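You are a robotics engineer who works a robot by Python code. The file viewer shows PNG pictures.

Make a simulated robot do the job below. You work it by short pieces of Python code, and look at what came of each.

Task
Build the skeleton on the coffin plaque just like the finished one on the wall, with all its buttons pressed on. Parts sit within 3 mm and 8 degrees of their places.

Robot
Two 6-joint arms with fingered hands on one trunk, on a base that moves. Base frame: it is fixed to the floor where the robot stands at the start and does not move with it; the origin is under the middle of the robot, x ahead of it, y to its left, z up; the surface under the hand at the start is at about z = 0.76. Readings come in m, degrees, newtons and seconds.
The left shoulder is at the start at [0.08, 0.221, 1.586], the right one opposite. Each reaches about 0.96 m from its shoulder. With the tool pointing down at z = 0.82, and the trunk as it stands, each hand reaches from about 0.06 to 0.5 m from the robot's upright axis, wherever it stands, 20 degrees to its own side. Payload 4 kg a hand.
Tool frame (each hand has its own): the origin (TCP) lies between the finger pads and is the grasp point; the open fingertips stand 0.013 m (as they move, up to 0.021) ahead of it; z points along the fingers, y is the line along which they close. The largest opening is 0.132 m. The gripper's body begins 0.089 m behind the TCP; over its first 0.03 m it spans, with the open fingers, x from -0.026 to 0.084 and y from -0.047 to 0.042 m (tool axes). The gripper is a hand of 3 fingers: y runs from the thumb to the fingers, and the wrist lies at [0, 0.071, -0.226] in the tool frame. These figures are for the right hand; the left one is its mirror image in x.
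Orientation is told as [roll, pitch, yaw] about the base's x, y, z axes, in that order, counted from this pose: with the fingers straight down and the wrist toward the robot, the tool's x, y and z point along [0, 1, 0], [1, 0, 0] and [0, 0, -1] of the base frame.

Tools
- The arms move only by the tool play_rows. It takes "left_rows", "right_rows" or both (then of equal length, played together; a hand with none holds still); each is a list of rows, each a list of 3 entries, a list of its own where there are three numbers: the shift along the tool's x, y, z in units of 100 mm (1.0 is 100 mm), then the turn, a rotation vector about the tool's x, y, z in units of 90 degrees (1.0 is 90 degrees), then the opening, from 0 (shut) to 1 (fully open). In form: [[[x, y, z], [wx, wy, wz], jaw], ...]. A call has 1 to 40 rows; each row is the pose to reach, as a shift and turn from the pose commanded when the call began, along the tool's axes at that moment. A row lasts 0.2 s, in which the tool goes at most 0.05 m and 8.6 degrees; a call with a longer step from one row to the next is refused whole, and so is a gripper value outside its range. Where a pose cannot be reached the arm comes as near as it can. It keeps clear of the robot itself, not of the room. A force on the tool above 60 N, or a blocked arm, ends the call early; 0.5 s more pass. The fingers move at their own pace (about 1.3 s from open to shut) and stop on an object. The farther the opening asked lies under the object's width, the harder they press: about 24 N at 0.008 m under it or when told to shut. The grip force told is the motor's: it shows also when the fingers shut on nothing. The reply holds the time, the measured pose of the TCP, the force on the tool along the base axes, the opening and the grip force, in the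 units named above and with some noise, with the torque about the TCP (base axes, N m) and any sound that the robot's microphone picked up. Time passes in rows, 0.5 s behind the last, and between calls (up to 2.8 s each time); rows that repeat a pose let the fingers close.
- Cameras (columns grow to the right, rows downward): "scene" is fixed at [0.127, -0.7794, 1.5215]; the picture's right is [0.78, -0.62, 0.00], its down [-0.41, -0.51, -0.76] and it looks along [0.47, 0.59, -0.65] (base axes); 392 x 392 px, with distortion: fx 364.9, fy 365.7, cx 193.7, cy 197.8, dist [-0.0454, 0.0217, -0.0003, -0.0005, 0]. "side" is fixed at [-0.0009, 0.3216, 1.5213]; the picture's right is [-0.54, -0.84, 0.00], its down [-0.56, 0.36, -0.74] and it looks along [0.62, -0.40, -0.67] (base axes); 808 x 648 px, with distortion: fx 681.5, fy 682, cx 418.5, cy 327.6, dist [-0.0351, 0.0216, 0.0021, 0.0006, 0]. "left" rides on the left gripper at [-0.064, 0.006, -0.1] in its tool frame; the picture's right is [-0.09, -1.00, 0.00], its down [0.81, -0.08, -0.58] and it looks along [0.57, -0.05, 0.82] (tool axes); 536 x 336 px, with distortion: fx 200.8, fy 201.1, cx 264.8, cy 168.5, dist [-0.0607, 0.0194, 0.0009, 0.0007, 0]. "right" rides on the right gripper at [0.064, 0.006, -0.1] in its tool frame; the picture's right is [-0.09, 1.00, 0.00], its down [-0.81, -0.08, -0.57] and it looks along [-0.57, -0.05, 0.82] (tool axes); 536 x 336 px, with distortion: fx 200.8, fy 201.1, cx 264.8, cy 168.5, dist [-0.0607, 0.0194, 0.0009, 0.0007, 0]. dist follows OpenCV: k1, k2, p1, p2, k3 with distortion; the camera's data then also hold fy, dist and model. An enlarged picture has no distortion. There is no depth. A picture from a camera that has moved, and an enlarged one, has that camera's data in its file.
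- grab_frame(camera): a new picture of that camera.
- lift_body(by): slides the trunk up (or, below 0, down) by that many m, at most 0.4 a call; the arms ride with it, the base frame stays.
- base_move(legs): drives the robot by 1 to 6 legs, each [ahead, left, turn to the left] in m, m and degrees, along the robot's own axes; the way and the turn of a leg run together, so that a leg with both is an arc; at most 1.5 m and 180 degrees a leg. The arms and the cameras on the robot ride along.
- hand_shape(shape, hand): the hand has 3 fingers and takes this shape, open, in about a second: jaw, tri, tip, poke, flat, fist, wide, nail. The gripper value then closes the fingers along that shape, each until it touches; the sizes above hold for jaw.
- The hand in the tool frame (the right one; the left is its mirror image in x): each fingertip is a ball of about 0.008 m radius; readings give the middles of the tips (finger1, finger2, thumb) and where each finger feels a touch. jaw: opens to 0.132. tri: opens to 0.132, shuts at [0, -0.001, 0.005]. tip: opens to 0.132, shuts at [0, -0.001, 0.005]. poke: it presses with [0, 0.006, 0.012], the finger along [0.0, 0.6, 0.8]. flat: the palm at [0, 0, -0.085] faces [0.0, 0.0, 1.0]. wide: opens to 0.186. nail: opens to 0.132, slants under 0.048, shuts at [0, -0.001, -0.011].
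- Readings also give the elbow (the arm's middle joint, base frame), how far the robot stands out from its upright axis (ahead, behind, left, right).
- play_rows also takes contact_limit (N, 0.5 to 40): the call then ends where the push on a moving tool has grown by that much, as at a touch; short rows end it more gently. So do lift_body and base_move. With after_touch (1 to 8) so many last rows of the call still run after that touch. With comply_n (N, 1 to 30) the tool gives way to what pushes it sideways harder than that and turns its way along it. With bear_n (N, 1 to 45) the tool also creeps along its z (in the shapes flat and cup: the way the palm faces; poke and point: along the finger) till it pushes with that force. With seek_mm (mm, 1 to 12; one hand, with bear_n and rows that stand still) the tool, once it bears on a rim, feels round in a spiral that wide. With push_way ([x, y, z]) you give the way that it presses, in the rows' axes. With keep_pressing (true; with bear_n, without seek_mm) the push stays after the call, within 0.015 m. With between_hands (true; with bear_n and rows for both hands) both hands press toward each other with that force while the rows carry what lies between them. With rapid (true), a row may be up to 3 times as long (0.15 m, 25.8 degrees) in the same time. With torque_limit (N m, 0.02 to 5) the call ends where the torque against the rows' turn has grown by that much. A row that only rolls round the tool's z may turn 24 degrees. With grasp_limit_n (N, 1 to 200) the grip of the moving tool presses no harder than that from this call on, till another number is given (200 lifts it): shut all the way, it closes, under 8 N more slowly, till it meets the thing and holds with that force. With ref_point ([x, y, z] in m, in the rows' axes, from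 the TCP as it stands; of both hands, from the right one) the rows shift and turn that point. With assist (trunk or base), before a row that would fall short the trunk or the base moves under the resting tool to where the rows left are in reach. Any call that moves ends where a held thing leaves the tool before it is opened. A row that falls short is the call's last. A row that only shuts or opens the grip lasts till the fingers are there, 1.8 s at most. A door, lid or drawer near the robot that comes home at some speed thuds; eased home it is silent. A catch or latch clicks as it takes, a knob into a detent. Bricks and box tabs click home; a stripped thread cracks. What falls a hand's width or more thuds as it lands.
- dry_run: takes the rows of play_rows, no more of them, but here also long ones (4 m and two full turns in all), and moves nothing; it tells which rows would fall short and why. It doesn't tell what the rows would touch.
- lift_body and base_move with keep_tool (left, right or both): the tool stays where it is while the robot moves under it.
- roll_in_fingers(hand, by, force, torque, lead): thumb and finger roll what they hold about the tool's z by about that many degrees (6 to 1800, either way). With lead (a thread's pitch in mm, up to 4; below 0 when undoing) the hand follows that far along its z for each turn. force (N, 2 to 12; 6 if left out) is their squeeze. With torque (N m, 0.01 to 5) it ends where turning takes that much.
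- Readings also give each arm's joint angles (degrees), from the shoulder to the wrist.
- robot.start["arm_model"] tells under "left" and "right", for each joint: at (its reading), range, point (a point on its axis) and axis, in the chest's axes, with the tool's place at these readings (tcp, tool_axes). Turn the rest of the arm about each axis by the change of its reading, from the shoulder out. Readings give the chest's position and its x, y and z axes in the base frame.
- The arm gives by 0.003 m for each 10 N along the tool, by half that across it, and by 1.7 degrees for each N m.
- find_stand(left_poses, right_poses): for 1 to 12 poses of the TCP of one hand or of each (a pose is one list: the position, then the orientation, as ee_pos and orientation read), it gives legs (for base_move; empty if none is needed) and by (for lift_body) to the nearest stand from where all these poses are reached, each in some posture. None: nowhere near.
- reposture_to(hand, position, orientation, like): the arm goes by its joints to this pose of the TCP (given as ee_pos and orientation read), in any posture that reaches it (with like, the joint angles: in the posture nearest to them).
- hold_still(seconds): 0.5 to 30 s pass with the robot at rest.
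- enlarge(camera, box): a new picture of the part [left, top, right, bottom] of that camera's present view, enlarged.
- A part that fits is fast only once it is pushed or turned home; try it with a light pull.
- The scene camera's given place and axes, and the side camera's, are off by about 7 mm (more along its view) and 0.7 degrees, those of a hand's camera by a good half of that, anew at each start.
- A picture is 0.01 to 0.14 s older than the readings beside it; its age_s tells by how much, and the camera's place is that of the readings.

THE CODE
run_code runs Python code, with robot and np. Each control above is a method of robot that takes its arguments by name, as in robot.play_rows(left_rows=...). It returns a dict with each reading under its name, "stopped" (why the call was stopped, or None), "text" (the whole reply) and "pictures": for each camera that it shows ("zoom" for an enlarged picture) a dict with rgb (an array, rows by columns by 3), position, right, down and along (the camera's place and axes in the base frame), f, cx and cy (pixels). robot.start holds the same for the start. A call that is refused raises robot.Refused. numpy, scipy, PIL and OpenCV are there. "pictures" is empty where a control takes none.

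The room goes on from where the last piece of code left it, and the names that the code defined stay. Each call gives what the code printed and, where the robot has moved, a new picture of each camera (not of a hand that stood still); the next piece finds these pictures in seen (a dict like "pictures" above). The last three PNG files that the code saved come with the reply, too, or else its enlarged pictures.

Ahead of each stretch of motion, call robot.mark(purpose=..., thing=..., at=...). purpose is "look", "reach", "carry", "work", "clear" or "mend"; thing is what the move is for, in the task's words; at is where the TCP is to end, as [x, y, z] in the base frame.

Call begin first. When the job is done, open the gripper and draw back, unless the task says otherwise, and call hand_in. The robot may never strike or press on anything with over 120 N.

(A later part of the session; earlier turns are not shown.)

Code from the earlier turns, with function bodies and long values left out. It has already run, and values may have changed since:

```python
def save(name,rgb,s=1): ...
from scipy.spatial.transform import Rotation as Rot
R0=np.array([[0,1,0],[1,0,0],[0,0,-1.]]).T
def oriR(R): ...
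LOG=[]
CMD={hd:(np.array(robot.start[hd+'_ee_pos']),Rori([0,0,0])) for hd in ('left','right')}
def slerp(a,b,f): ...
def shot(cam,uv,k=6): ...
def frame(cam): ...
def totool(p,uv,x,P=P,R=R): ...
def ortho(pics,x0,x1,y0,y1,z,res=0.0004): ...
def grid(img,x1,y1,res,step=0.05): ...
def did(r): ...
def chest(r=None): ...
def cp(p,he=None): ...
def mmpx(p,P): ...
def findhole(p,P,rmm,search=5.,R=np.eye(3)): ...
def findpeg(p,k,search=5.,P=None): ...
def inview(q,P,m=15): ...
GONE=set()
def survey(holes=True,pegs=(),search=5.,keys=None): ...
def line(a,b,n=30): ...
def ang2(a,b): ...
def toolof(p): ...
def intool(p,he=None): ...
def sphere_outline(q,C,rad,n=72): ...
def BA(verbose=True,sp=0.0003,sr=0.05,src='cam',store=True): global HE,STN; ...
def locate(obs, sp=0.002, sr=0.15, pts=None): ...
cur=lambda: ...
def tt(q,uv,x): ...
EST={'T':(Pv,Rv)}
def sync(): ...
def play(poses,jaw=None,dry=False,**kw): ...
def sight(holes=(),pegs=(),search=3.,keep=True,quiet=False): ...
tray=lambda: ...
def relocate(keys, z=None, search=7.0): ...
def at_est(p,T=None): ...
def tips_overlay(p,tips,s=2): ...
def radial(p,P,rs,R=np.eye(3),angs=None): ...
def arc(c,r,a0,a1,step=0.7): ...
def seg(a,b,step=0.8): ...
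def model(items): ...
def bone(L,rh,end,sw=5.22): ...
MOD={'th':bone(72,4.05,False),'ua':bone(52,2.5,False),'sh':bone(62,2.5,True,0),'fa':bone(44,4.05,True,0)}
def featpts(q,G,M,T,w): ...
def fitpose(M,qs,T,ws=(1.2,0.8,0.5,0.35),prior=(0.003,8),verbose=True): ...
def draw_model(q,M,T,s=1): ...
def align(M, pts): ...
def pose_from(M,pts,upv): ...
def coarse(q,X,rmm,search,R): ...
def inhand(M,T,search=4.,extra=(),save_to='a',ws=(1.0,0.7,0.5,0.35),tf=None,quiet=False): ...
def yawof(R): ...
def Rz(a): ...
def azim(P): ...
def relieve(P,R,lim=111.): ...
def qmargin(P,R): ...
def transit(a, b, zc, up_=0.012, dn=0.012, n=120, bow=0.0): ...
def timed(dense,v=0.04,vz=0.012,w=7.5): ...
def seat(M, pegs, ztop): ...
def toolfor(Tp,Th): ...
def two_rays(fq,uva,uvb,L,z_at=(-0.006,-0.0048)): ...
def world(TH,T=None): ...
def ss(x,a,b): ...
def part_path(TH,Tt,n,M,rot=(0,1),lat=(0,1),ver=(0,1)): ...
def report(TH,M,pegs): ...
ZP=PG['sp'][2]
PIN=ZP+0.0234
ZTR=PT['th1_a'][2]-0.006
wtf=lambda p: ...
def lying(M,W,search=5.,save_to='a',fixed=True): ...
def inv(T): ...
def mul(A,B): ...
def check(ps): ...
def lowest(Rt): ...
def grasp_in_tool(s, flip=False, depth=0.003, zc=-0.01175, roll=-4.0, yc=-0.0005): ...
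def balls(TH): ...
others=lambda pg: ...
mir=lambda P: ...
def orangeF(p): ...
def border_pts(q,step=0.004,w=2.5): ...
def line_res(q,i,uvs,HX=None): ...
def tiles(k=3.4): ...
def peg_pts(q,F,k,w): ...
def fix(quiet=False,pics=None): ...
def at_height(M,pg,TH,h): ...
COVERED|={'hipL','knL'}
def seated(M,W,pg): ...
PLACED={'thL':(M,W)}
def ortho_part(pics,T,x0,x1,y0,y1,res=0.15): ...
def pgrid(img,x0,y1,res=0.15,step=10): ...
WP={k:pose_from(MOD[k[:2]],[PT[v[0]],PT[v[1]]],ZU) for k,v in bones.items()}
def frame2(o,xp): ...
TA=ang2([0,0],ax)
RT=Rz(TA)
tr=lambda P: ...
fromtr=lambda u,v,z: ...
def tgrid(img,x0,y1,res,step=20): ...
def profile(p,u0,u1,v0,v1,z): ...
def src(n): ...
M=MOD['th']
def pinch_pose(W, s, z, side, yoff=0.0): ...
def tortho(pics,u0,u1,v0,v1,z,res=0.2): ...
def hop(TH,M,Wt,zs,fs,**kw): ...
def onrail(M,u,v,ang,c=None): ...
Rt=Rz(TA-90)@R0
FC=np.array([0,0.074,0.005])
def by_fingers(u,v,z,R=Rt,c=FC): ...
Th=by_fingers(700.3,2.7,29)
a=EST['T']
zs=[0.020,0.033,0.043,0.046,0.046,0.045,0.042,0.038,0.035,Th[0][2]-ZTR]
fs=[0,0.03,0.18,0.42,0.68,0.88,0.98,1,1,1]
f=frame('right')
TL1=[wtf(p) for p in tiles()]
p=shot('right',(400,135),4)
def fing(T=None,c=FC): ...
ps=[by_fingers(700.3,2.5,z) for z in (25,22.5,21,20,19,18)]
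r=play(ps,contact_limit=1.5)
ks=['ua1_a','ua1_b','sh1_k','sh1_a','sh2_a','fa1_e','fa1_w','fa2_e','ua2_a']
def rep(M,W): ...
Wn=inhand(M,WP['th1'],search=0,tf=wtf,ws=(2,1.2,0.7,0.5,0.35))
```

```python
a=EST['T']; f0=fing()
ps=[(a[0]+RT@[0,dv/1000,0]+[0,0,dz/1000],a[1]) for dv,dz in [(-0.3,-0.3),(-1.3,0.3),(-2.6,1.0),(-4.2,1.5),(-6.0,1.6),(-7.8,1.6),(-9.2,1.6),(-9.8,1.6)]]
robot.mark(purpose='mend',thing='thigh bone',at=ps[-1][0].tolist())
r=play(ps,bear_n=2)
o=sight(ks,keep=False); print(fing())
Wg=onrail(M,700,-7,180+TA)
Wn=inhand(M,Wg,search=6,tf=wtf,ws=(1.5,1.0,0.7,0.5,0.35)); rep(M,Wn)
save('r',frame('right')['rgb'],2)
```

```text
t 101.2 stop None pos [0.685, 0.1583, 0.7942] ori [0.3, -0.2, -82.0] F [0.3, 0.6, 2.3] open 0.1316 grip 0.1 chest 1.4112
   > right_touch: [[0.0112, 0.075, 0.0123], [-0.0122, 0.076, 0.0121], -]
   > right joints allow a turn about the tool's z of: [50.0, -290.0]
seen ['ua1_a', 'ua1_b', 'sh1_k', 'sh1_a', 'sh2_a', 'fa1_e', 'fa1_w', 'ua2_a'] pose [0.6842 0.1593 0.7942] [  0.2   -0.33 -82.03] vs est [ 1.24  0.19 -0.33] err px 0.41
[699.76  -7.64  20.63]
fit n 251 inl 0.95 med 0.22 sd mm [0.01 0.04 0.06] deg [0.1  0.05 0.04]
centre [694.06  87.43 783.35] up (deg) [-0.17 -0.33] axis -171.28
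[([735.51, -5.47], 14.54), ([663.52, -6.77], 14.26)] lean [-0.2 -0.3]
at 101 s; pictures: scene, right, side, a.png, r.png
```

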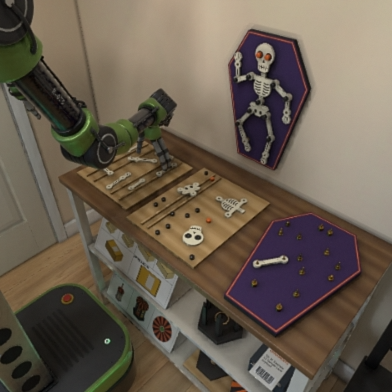

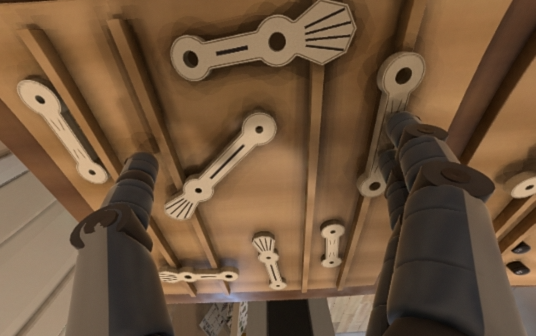

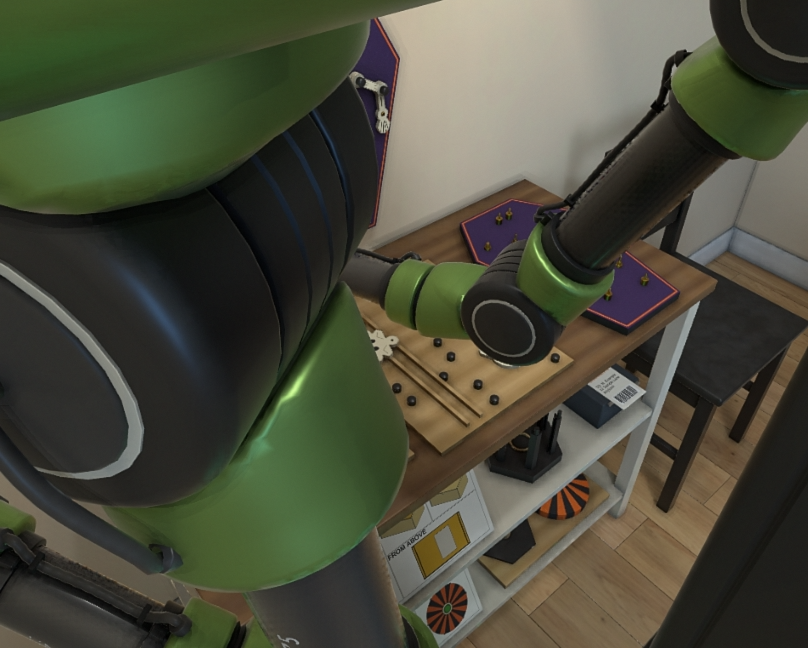

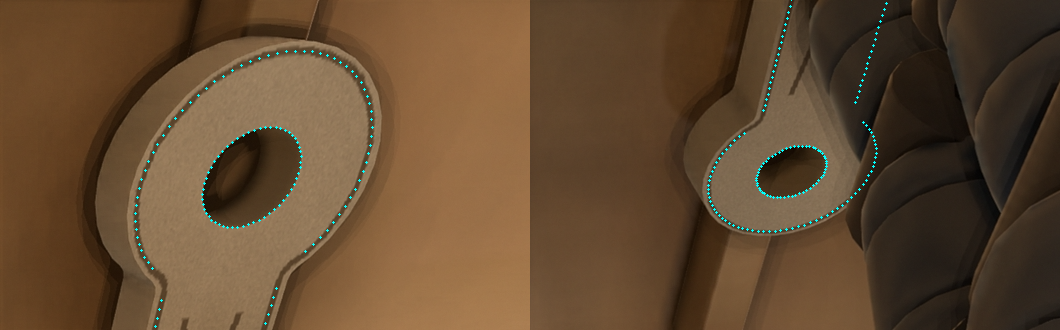

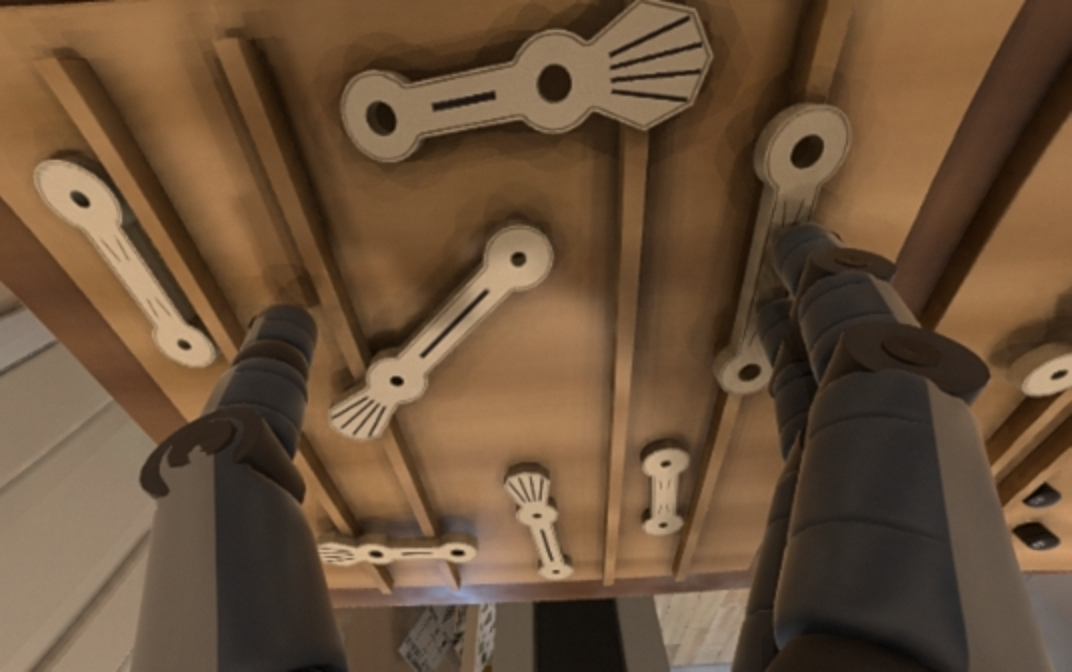

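```python
a=EST['T']; Wg=onrail(M,699.5,-7.6,180+TA+0.8)
G_=grasp_in_tool(0.036,roll=4.,depth=0.003); Tg=toolfor(Wg,G_); print(Tg[0],oriR(Tg[1]))
Th=(Tg[0]+[0,0,0.018],Tg[1])
b=(a[0]+RT@[0,-0.0014,0],a[1])
ps=[b,(b[0]+[0,0,0.0005],b[1])]; js=[0.132,0.132]
for z,f,j in zip([0.034,0.043,0.045,0.045,0.044,0.041,0.035,0.027,0.020,Th[0][2]-ZTR],[0,0.04,0.2,0.45,0.7,0.9,0.98,1,1,1],[0.132,0.125,0.105,0.085,0.065,0.045,0.027,0.02,0.02,0.02]):
    P,R=slerp(b,Th,f); ps.append((np.r_[P[:2],ZTR+z],R)); js.append(j)
check(ps)
robot.mark(purpose='reach',thing='thigh bone',at=Tg[0].tolist())
r=play(ps,jaw=js,grasp_limit_n=200)
o=sight(tray(),keep=False)
Wn=inhand(M,Wg,search=5,tf=wtf); rep(M,Wn)
```

```text
[0.6944 0.0847 0.7683] [  0.      -4.     -81.5192]
rows 12 margin 31.0 end 33.8 max tilt 4.0 | every row is in reach
t 104.3 stop None pos [0.695, 0.0833, 0.7849] ori [0.1, -3.6, -81.8] F [-0.1, 0.3, -1.0] open 0.0211 grip 0.1 chest 1.4112
   > right joints allow a turn about the tool's z of: [60.0, -280.0]
seen ['pel_a', 'pel_s', 'ua1_a', 'ua1_b', 'sh1_k', 'sh1_a', 'sh2_k', 'sh2_a'] pose [0.6936 0.084  0.7846] [  0.09  -3.56 -81.67] vs est [-0.86 -0.64 -1.63] err px 1.04
fit n 284 inl 0.93 med 0.22 sd mm [0.02 0.   0.04] deg [0.14 0.05 0.01]
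centre [694.16  87.38 783.08] up (deg) [-0.03 -0.25] axis -171.43
[([735.61, -5.62], 14.17), ([663.62, -6.74], 14.08)] lean [-0.1 -0.2]
at 104 s; pictures: scene, right, side, a.png
```

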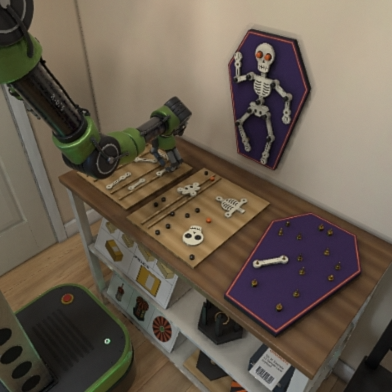

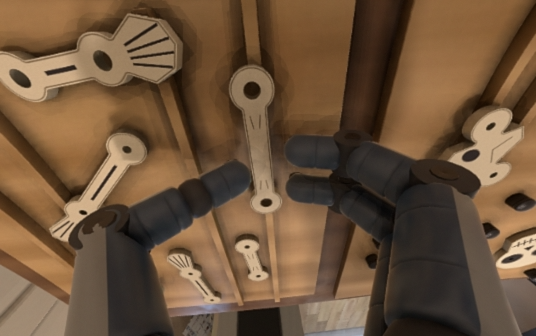

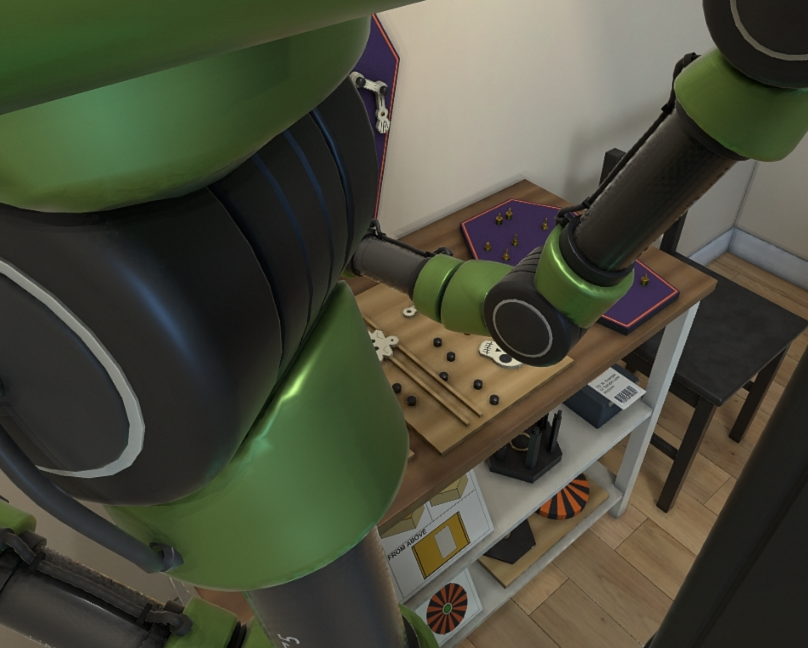

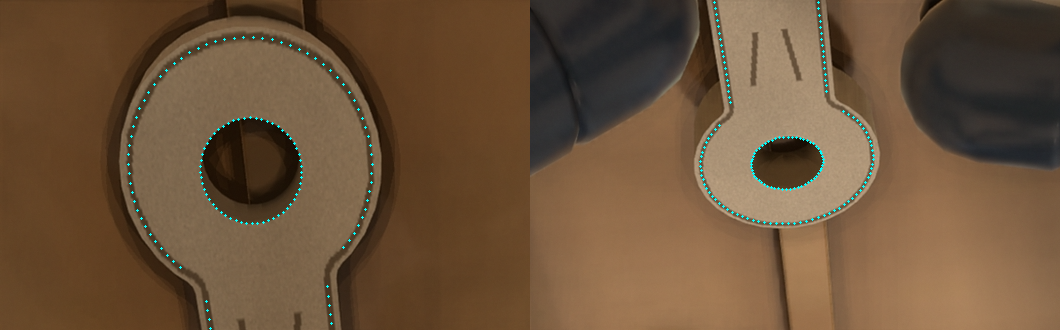

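```python
Wg=(Wn[0]+RT@[0,-0.0011,0],Rz(np.degrees(np.arctan2(Wn[1][1,0],Wn[1][0,0])))); Wg=(np.r_[Wg[0][:2],ZTR+0.014],Wg[1])
Tg=toolfor(Wg,G_); a=EST['T']
ps=[(np.r_[Tg[0][:2],z],Tg[1]) for z in (a[0][2]-0.005,a[0][2]-0.010,Tg[0][2]+0.003,Tg[0][2]+0.001,Tg[0][2])]
r=play(ps,contact_limit=2.5)
o=sight(tray(),keep=False)
TH=inhand(M,mul(inv(EST['T']),Wn),search=4); balls(TH); rep(M,world(TH))
```

```text
t 105.7 stop None pos [0.6963, 0.0845, 0.7692] ori [-0.1, -4.4, -81.7] F [0.2, 0.0, -0.7] open 0.0207 grip 0.1 chest 1.4112
   > right joints allow a turn about the tool's z of: [60.0, -280.0]
seen ['pel_s', 'ua1_a', 'ua1_b', 'sh2_k', 'sh2_a'] pose [0.6953 0.0858 0.7691] [ -0.03  -4.3  -81.68] vs est [0.83 0.77 0.87] err px 0.17
fit n 275 inl 0.91 med 0.23 sd mm [0.02 0.   0.03] deg [0.11 0.03 0.01]
centre [ -0.93  -0.63 -13.94] up (deg) [-0.01  4.55] axis 179.77
balls in part [[22.2, 18.5, -1.2], [46.6, 18.1, -1.7], [35.1, -18.0, -3.0]]
[([735.62, -5.74], 14.02), ([663.63, -6.83], 14.05)] lean [ 0.  -0.3]
at 106 s; pictures: scene, right, side, a.png
```

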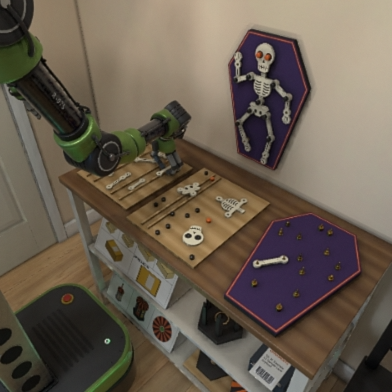

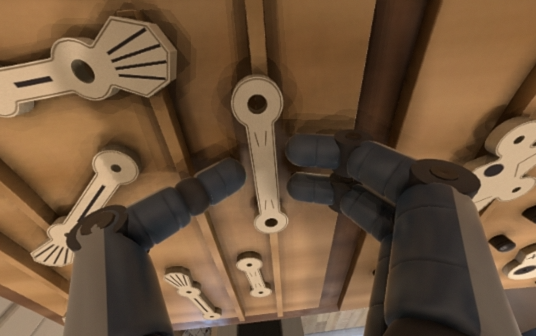

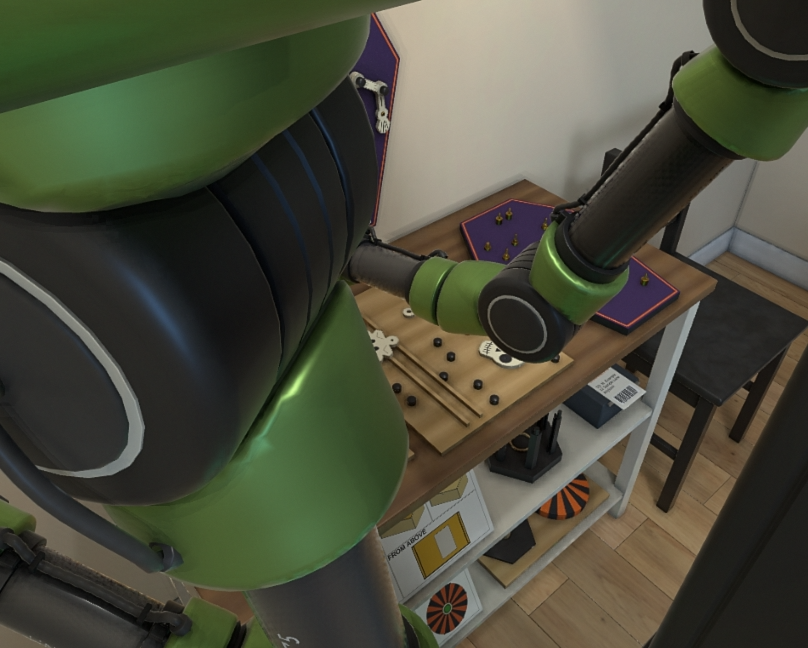

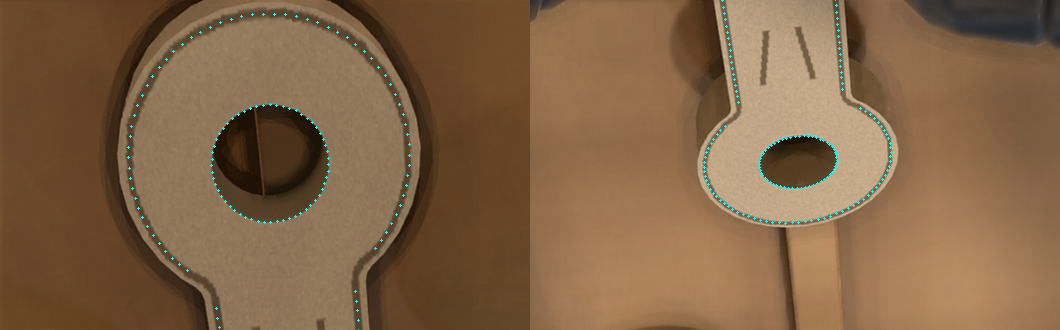

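```python
a=EST['T']; b=(a[0]+[0,0,-0.001],a[1])
r=play([b,b],jaw=[0.018,0.0],grasp_limit_n=6)
o=sight(tray(),keep=False)
TH=inhand(M,TH,search=3); balls(TH); rep(M,world(TH))
pg=['hipR','knR']
Tp=at_height(M,pg,TH,27.5); print(Tp[0],oriR(Tp[1]),qmargin(*Tp))
Tq=at_height(M,pg[::-1],TH,27.5); print(Tq[0],oriR(Tq[1]),qmargin(*Tq))
```

```text
t 107.2 stop None pos [0.6958, 0.084, 0.7673] ori [-0.1, -4.4, -81.7] F [-0.1, -0.4, 0.1] open 0.0095 grip 6.0 chest 1.4112
   > right_touch: [[0.0111, 0.0056, -0.0124], [-0.0111, 0.0062, -0.012], [-0.0003, -0.0062, -0.012]]
   > right joints allow a turn about the tool's z of: [60.0, -280.0]
seen ['pel_a', 'pel_s', 'ua1_a', 'ua1_b', 'sh2_k', 'sh2_a'] pose [0.695  0.0854 0.7678] [ -0.01  -4.3  -81.68] vs est [-0.31 -0.34 -0.35] err px 0.24
fit n 281 inl 0.91 med 0.23 sd mm [0.02 0.   0.03] deg [0.11 0.03 0.01]
centre [ -0.54   0.21 -15.47] up (deg) [0.1  5.91] axis 179.83
balls in part [[24.0, 12.6, -3.9], [46.5, 13.6, -3.4], [35.5, -13.2, -3.6]]
[([735.65, -6.8], 14.21), ([663.66, -7.8], 14.34)] lean [ 0.1 -1.6]
[ 0.6681 -0.5114  0.796 ] [  0.0992  -5.9218 -62.44  ] -99
[ 0.6658 -0.5095  0.796 ] [  0.0992  -5.9218 117.56  ] 20.788880540515407
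at 107 s; pictures: scene, right, side, a.png
```

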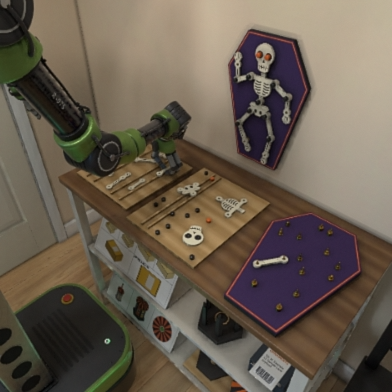

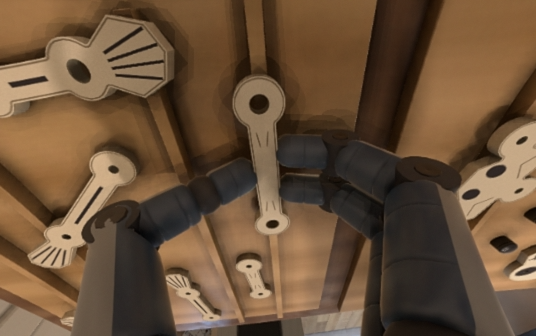

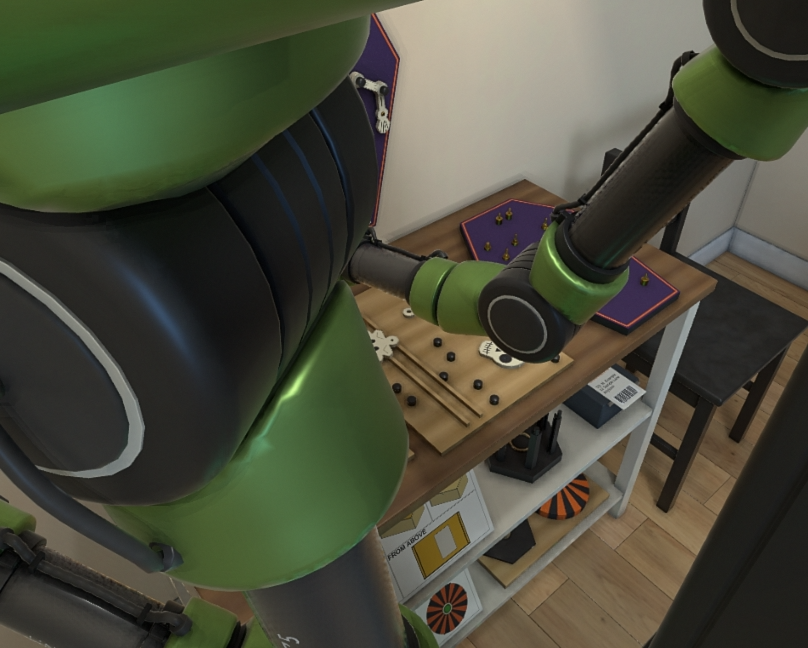

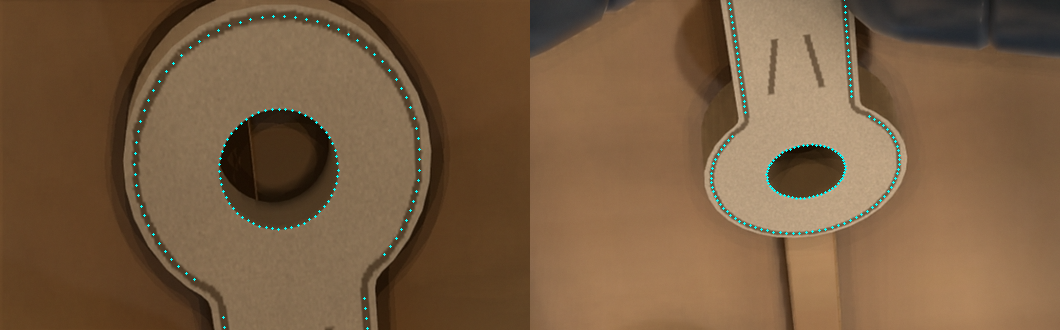

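```python
pg=['knR','hipR']
Tq=at_height(M,pg,TH,28.)
ps=timed(transit(EST['T'],Tq,0.828),v=0.045,vz=0.015,w=8.3); check(ps)
def clearance(ps,TH,pts):
    return np.round([min((mul(p,TH)[0]+mul(p,TH)[1]@np.array(x))[2] for x in pts)*1000-PIN*1000 for p in ps],0)
print(clearance(ps,TH,[[-.0105,0,-.006],[.0825,0,-.006],[0.036,0,-.015]]))
print(np.round([p[0] for p in ps[-6:]],4))
```

```text
rows 33 margin 4.0 end 20.8 max tilt 28.8 | right hand would fall short: row 29, 30, 31, 32, 33 (row 29: joint 5 at its end (1 is at the shoulder); short by 0.016 m and 246.0 degrees; another posture of the arm reaches the last pose; with assist the robot looks for a place from which the rows are in reach)
[-26. -12.   3.  18.  27.  27.  27.  27.  27.  27.  27.  27.  26.  26.  26.  27.  27.  27.  27.  27.  27.  27.  27.  27.  27.  27.  27.  27.  27.  27.  16.
   1.  -4.]
[[ 0.6685 -0.4546  0.828 ]
 [ 0.6674 -0.4775  0.828 ]
 [ 0.6663 -0.5001  0.828 ]
 [ 0.6658 -0.5094  0.8166]
 [ 0.6658 -0.5095  0.8018]
 [ 0.6658 -0.5095  0.7965]]
at 107 s; pictures: scene, side
```

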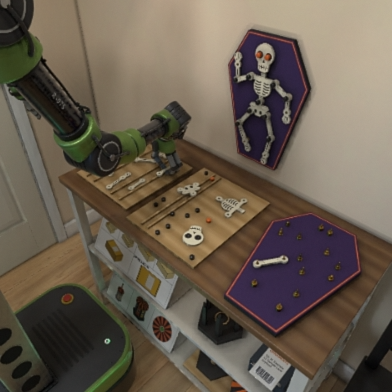

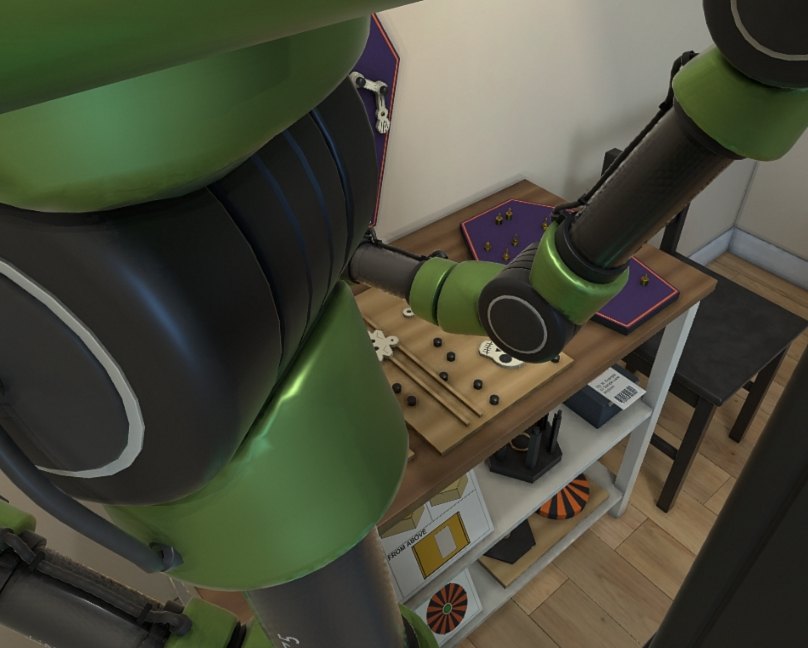

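```python
def torows(hd,poses,jaws):
    P0,Rc=CMD[hd]; jaws=np.broadcast_to(jaws,len(poses)); out=[]; prev=np.zeros(3)
    for (P,R),j in zip(poses,jaws):
        w=Rot.from_matrix(Rc.T@R).as_rotvec(); n=np.linalg.norm(w)
        if n>1e-6:
            w2=w*(n-2*np.pi)/n
            if np.linalg.norm(w2-prev)<np.linalg.norm(w-prev): w=w2
        prev=w; out.append([(Rc.T@(P-P0)*10).round(5).tolist(),(w/(np.pi/2)).round(5).tolist(),float(np.clip(j,0,1))])
    return out
check(ps)
rows=torows('right',ps,0); d=np.diff(np.vstack([[0,0,0]]+[x[1] for x in rows]),axis=0)*90; print(np.round(np.linalg.norm(d,axis=1),1))
```

```text
rows 33 margin 4.0 end 20.8 max tilt 28.8 | every row is in reach
[0.  0.  0.  0.  4.9 8.2 8.1 8.1 8.2 8.3 8.2 8.2 8.3 8.3 8.3 8.4 8.4 8.5 8.7 8.9 9.1 8.9 8.2 8.2 8.2 8.2 8.2 8.2 8.2 8.2 3.4 0.  0. ]
at 107 s; pictures: scene, side
```

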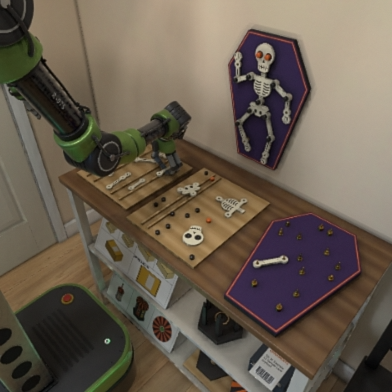

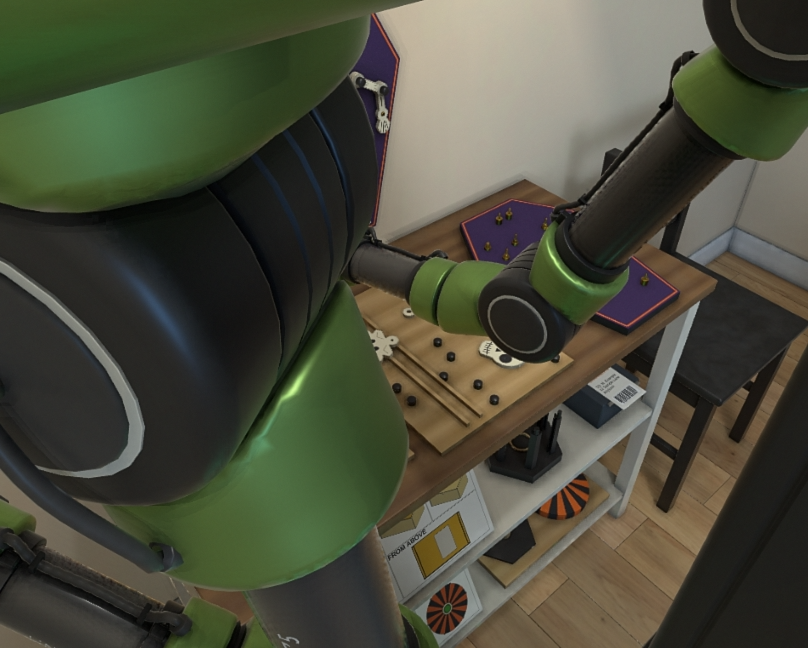

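```python
ps=timed(transit(EST['T'],Tq,0.828),v=0.045,vz=0.015,w=7.8); check(ps)
robot.mark(purpose='carry',thing='thigh bone',at=at_height(M,pg,TH,7)[0].tolist())
r=play(ps)
fix(); TH=inhand(M,TH,search=4); balls(TH); e=report(TH,M,pg)
```

```text
rows 35 margin 4.0 end 20.8 max tilt 28.7 | every row is in reach
t 115.6 stop None pos [0.67, -0.5117, 0.7955] ori [0.1, -6.1, 117.7] F [-0.5, -0.5, -0.2] open 0.0088 grip 5.6 chest 1.4109
   > right_touch: [[0.0116, 0.0065, -0.0121], [-0.0116, 0.0063, -0.0122], [-0.0002, -0.0057, -0.0116]]
   > right joints allow a turn about the tool's z of: [80.0, -10.0]
fix: lines [1, 3] pegs ['elL', 'elR', 'shR', 'sp'] med 0.18 sd [0.11 0.11 0.08] pose [ 0.6684 -0.5109  0.7951] [  0.07  -6.   117.75] vs est [ 2.61 -1.47 -1.49]
fit n 279 inl 0.9 med 0.24 sd mm [0.02 0.   0.03] deg [0.11 0.03 0.01]
centre [ -0.67  -0.1  -15.11] up (deg) [-0.51  3.62] axis 179.64
balls in part [[24.2, 12.3, -3.3], [47.2, 12.6, -3.2], [35.1, -12.1, -4.3]]
underside holes vs pegs [[2.85, -1.7, 26.52], [2.53, -1.25, 25.78]] tilt [ 1.62 -1.83]
at 116 s; pictures: scene, right, side, a.png
```

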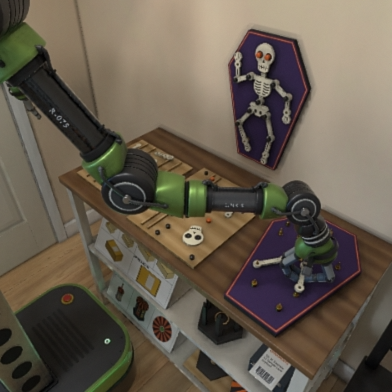

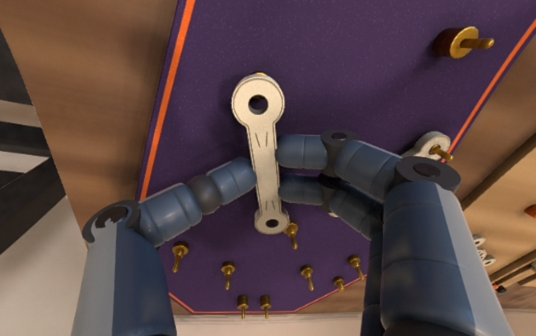

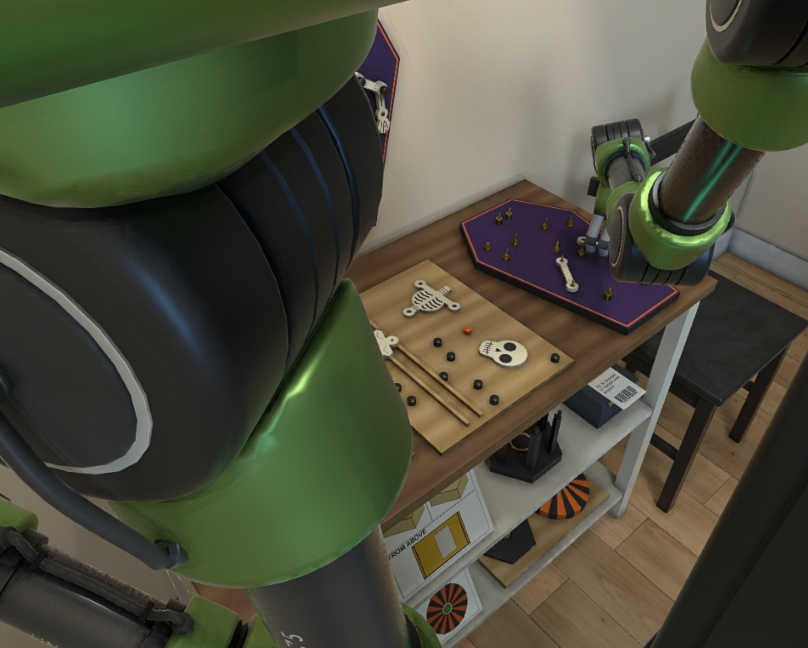

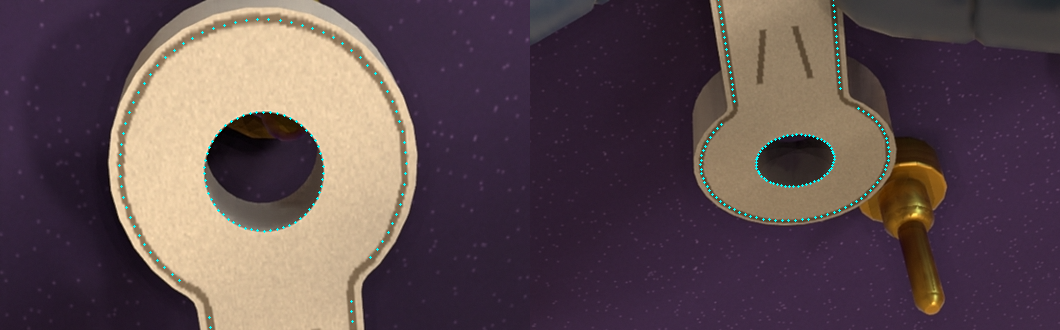

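```python
def lower(M,pg,TH,hs,limit=4,off=(0,0),**kw):
    ps=[at_height(M,pg,TH,h_) for h_ in hs]; ps=[(p[0]+np.r_[off,0]/1000,p[1]) for p in ps]
    return play(ps,contact_limit=limit,**kw)
r=lower(M,pg,TH,[26.3,24.5,20,16,13.])
fix(); TH=inhand(M,TH,search=0); e=report(TH,M,pg)
```

```text
t 117.0 stop None pos [0.6686, -0.5093, 0.7814] ori [-0.6, -3.7, 117.4] F [-0.6, -0.6, -1.0] open 0.0088 grip 6.3 chest 1.4109
   > right_touch: [[0.0113, 0.0056, -0.0121], [-0.0117, 0.006, -0.0121], [-0.0003, -0.0059, -0.0122]]
   > right joints allow a turn about the tool's z of: [80.0, -10.0]
fix: lines [1, 3] pegs ['anL', 'elR', 'sp'] med 0.25 sd [0.07 0.07 0.05] pose [ 0.6657 -0.5088  0.7804] [ -0.66  -3.67 117.41] vs est [-0.28  0.94 -1.5 ]
fit n 265 inl 0.89 med 0.28 sd mm [0.02 0.   0.03] deg [0.11 0.03 0.01]
centre [ -0.68  -0.1  -15.1 ] up (deg) [-0.51  3.61] axis 179.64
underside holes vs pegs [[-0.24, 0.93, 11.44], [-0.32, 0.93, 11.59]] tilt [-0.1  -0.11]
at 117 s; pictures: scene, right, side, a.png
```

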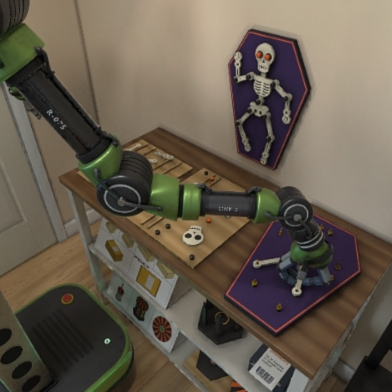

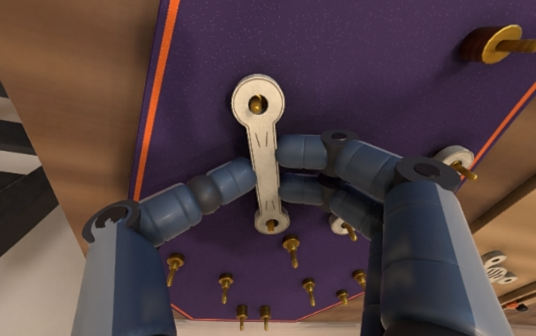

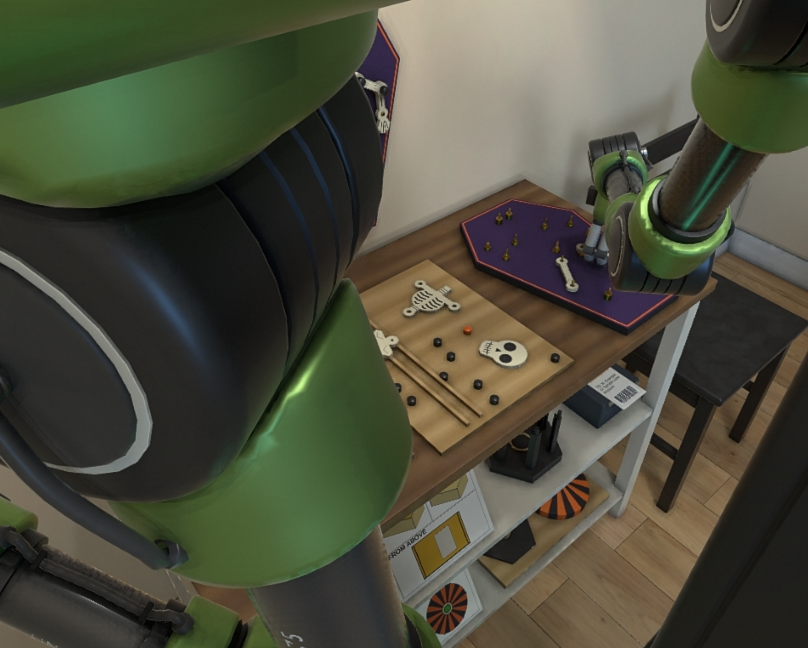

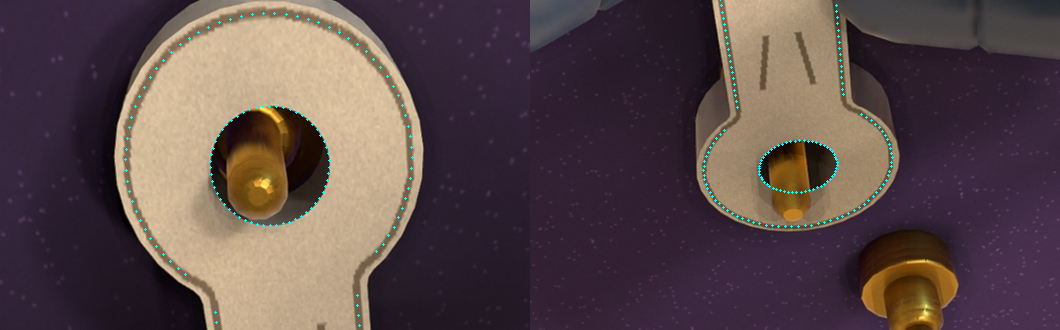

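```python
r=lower(M,pg,TH,[11.3,10,8.5,7.3],limit=3,off=(0.05,-0.2))
fix(); TH=inhand(M,TH,search=0); e=report(TH,M,pg)
```

```text
t 118.1 stop None pos [0.6691, -0.5107, 0.7768] ori [-0.6, -3.7, 117.4] F [0.0, -1.1, 0.6] open 0.0088 grip 5.7 chest 1.4109
   > right_touch: [[0.0107, 0.0059, -0.0117], [-0.0117, 0.0057, -0.0123], [0.0003, -0.0059, -0.0118]]
   > right joints allow a turn about the tool's z of: [70.0, -10.0]
fix: lines [1, 3] pegs ['anL', 'elR', 'sp', 'wrR'] med 0.23 sd [0.06 0.06 0.05] pose [ 0.6658 -0.5098  0.777 ] [ -0.68  -3.6  117.42] vs est [-0.26  0.19  0.83]
fit n 251 inl 0.88 med 0.23 sd mm [0.02 0.   0.04] deg [0.11 0.04 0.01]
centre [ -0.69  -0.1  -15.06] up (deg) [-0.47  3.6 ] axis 179.64
underside holes vs pegs [[-0.18, -0.02, 8.0], [-0.26, -0.01, 8.22]] tilt [-0.18 -0.09]
at 118 s; pictures: scene, right, side, a.png
```

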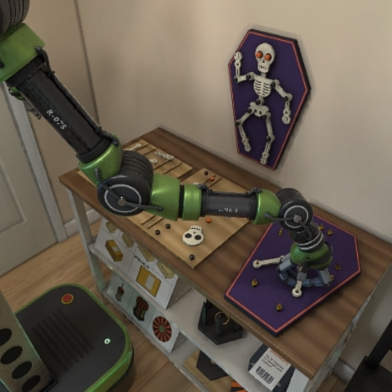

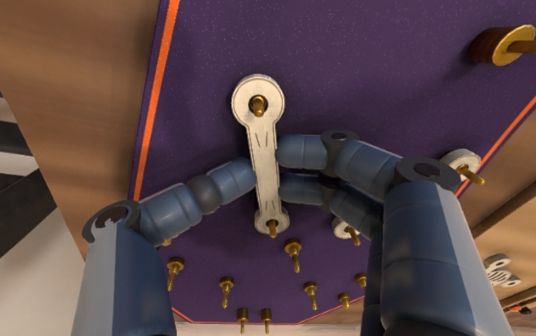

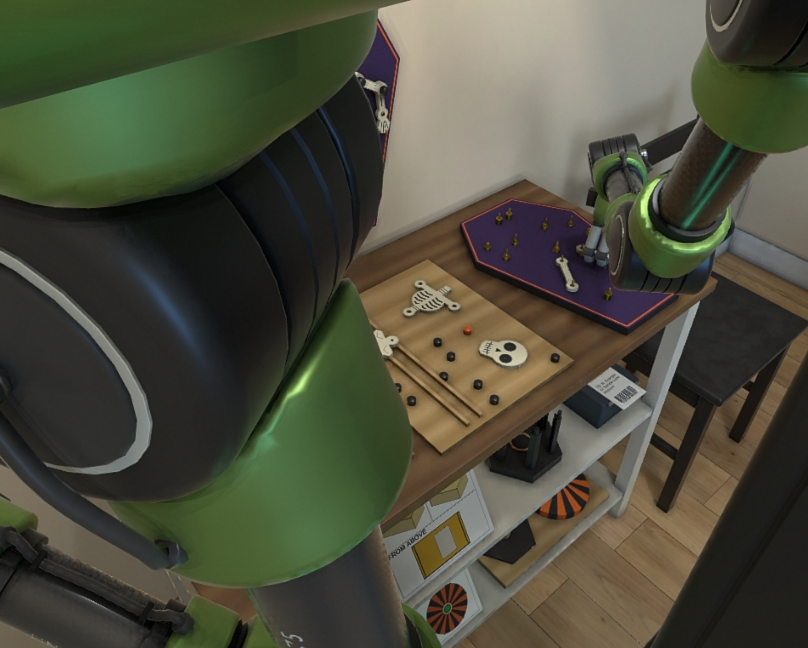

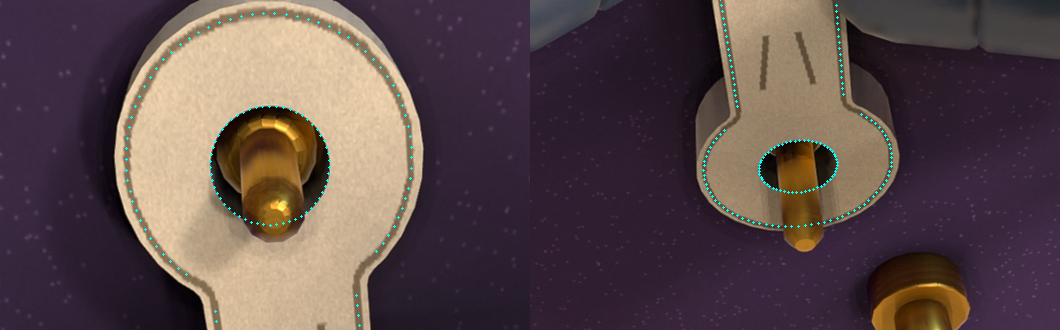

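```python
def release(M,pg,name,op=0.022,rise=0.04):
    a=EST['T']; Wh=world(TH); robot.mark(purpose='clear',thing=name,at=(a[0]+[0,0,rise]).tolist())
    ps=[(a[0]+[0,0,z*rise],a[1]) for z in (0,0.05,0.3,0.65,0.92,1.0)]
    r=play(ps,jaw=[op]*6)
    COVERED.update(pg); fix()
    zt=(ZP+0.0111) if M['rh']>3 else (ZP+0.01715)
    Wn=inhand(M,seat(M,pg,zt),search=0,tf=wtf,ws=(1.5,1.0,0.7,0.5,0.35)); seated(M,Wn,pg); return Wn
Wn=release(M,pg,'thigh bone'); PLACED['thR']=(M,Wn)
from matplotlib.path import Path as _P
```

```text
t 120.7 stop None pos [0.6694, -0.5113, 0.8173] ori [-0.6, -3.7, 117.4] F [-0.3, 0.2, 0.1] open 0.0216 grip 0.1 chest 1.4109
   > right joints allow a turn about the tool's z of: [100.0, -10.0]
fix: lines [0, 1, 3] pegs ['anL', 'elL', 'elR', 'shL', 'shR', 'sp', 'wrL'] med 0.14 sd [0.07 0.07 0.05] pose [ 0.6665 -0.509   0.8166] [ -0.63  -3.59 117.44] vs est [ 0.7   0.81 -0.39]
fit n 276 inl 0.95 med 0.16 sd mm [0.02 0.01 0.06] deg [0.17 0.11 0.01]
centre [ 666.92 -510.33  788.99] up (deg) [-0.12  0.31] axis 27.98
SEATED? underside holes vs pegs [[0.06, -0.03, 5.1], [-0.14, 0.21, 5.01]] tilt [-0.12  0.31]
Traceback (most recent call last):
  File "code98", line 10, in <module>
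    from matplotlib.path import Path as _P
ModuleNotFoundError: No module named 'matplotlib'
at 121 s; pictures: scene, right, side, a.png
```

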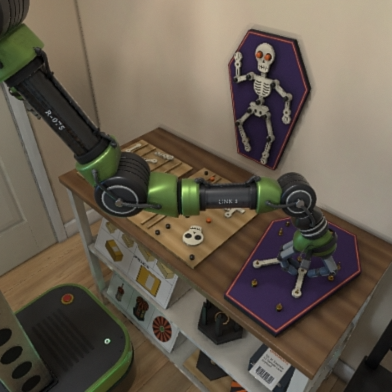

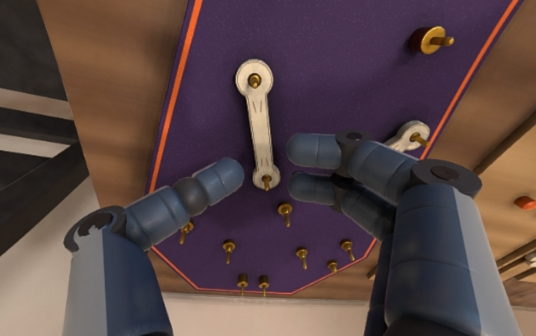

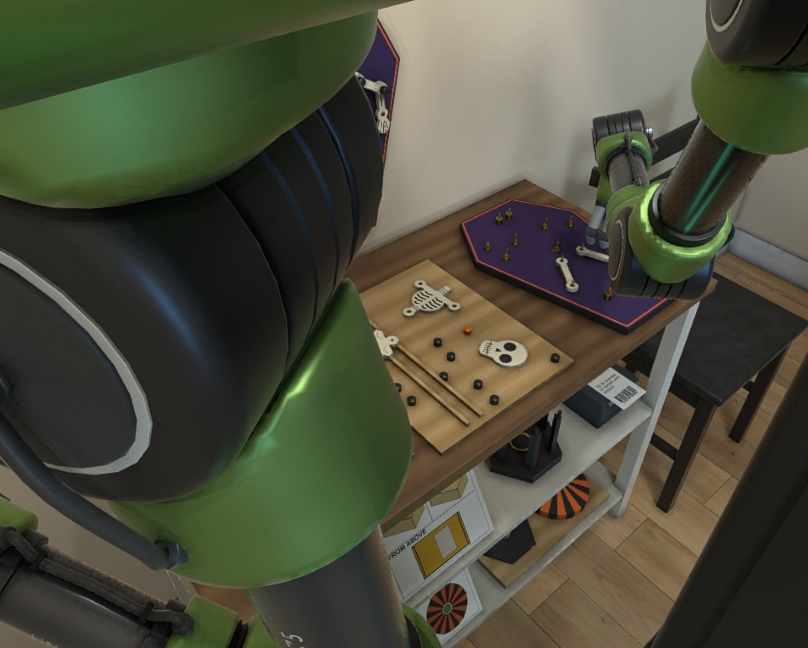

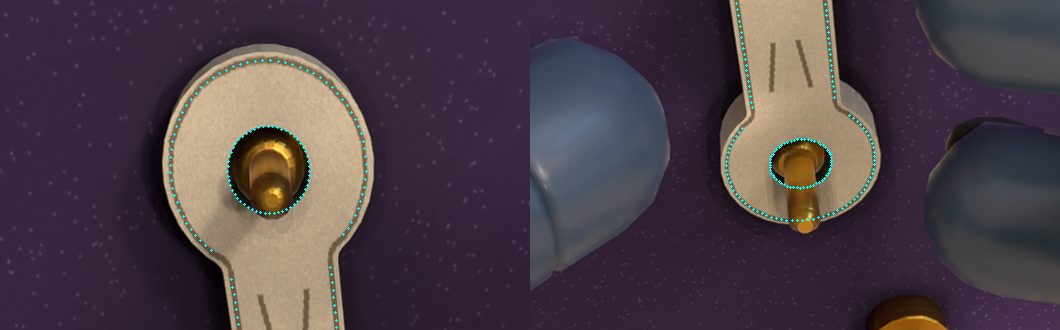

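```python
def shape_mask(kind,res=0.1):
    xs=np.arange(-15,105,res); ys=np.arange(-15,15,res); X,Y=np.meshgrid(xs,ys); L={'fa':44,'sh':62,'th':72,'ua':52}[kind]
    m=(X**2+Y**2<10.5**2)|((X-L)**2+Y**2<10.5**2)|((X>0)&(X<L)&(abs(Y)<6))
    if kind=='fa': m|=(X>=48)&(abs(Y)<np.interp(X,[48,52,64,75,79],[4.7,6.8,13,9,0],right=-1))
    if kind=='sh': m|=(X>=66)&(abs(Y)<np.interp(X,[66,70.5,89,96,97.5],[5.4,6.5,11,7,0],right=-1))
    rh=MOD[kind]['rh']; m&=~((X**2+Y**2<rh**2)|((X-L)**2+Y**2<rh**2)); return X,Y,m
for k in ('fa','sh','th','ua'):
    X,Y,m=shape_mask(k); print(k,'COM',round(X[m].mean(),1),'area',round(m.sum()*.01))
print([ (round(x['right_opening'],4),np.round(np.array(x['right_fingertips'])[:,2]*1000,1).tolist()) for x in LOG[-40:] if x['right_grasp_force']<0.5])
M=MOD['fa']; W=WP['fa1']
def across(W,vmid,G_):
    # tool square to the rails, over the part's axis at rail coordinate vmid
    ax=RT.T@W[1][:,0]; s=(vmid-tr(W[0])[1])/1000/ax[1]; C=W[0]+W[1]@[s,0,0]; R=Rz(TA+90*np.sign(ax[1]))
    return toolfor((C-R@[0.036,0,0],R),G_),s
G_=grasp_in_tool(0.036,roll=4.,depth=0.003)
Tg,s_=across(W,154.25,G_); print(Tg[0],oriR(Tg[1]),s_,qmargin(*Tg))
Th=(Tg[0]+[0,0,0.020],Tg[1])
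ps=timed(transit(EST['T'],Th,0.825),v=0.047,vz=0.014); check(ps)
robot.mark(purpose='reach',thing='forearm bone',at=Tg[0].tolist())
r=play(ps,jaw=0.028)
o=sight(tray())
Wn=inhand(M,W,search=3,tf=wtf); rep(M,Wn); print(r['right_fingertips'])
tl=[wtf(p) for p in tiles()]
save('b',tortho(tl,490,620,90,210,ZTR+0.008,0.15))
```

```text
fa COM 37.6 area 1372
sh COM 45.8 area 1604
th COM 36.0 area 1216
ua COM 26.0 area 1040
[(0.0211, [-10.6, -11.4, -11.7]), (0.0206, [-10.6, -11.4, -11.7]), (0.0209, [-10.8, -11.3, -12.3]), (0.0169, [-11.1, -11.0, -12.3]), (0.0171, [-11.2, -9.9, -12.1]), (0.0191, [-10.1, -9.7, -11.9]), (0.0195, [-9.7, -9.7, -11.3]), (0.0228, [-10.9, -11.3, -11.6]), (0.0194, [-10.9, -10.5, -11.8]), (0.0177, [-10.9, -10.5, -12.1]), (0.0202, [-9.5, -9.4, -11.7]), (0.1309, [5.1, 5.4, 4.4]), (0.1309, [5.1, 5.4, 4.4]), (0.1316, [5.5, 5.2, 4.4]), (0.0211, [-11.8, -12.1, -14.6]), (0.0207, [-11.3, -10.8, -12.4]), (0.0216, [-10.9, -10.5, -12.2])]
[0.526  0.2266 0.7682] [   0.       -4.     -172.3192] 0.0363697988179277 47.80944192401934
rows 21 margin 20.5 end 46.0 max tilt 4.0 | every row is in reach
t 126.0 stop None pos [0.5282, 0.2256, 0.7878] ori [0.1, -4.1, -172.4] F [-0.4, -0.1, 0.4] open 0.0269 grip 0.0 chest 1.411
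   > right joints allow a turn about the tool's z of: [80.0, -30.0]
seen ['ua2_a', 'fa1_w'] pose [0.5264 0.2272 0.7883] [  -0.     -4.   -172.53] vs est [0.33 0.57 0.03] err px 0.0
fit n 215 inl 0.92 med 0.29 sd mm [0.01 0.02 0.05] deg [0.08 0.22 0.01]
centre [528.68 212.65 782.62] up (deg) [0.02 0.03] axis 95.54
[([551.53, 118.1], 13.68), ([553.18, 162.07], 13.66)] lean [0. 0.]
[[0.0126, 0.0217, -0.0105], [-0.0128, 0.0213, -0.0108], [-0.0003, -0.0234, -0.0111]]
at 126 s; pictures: scene, right, side, a.png, b.png
```

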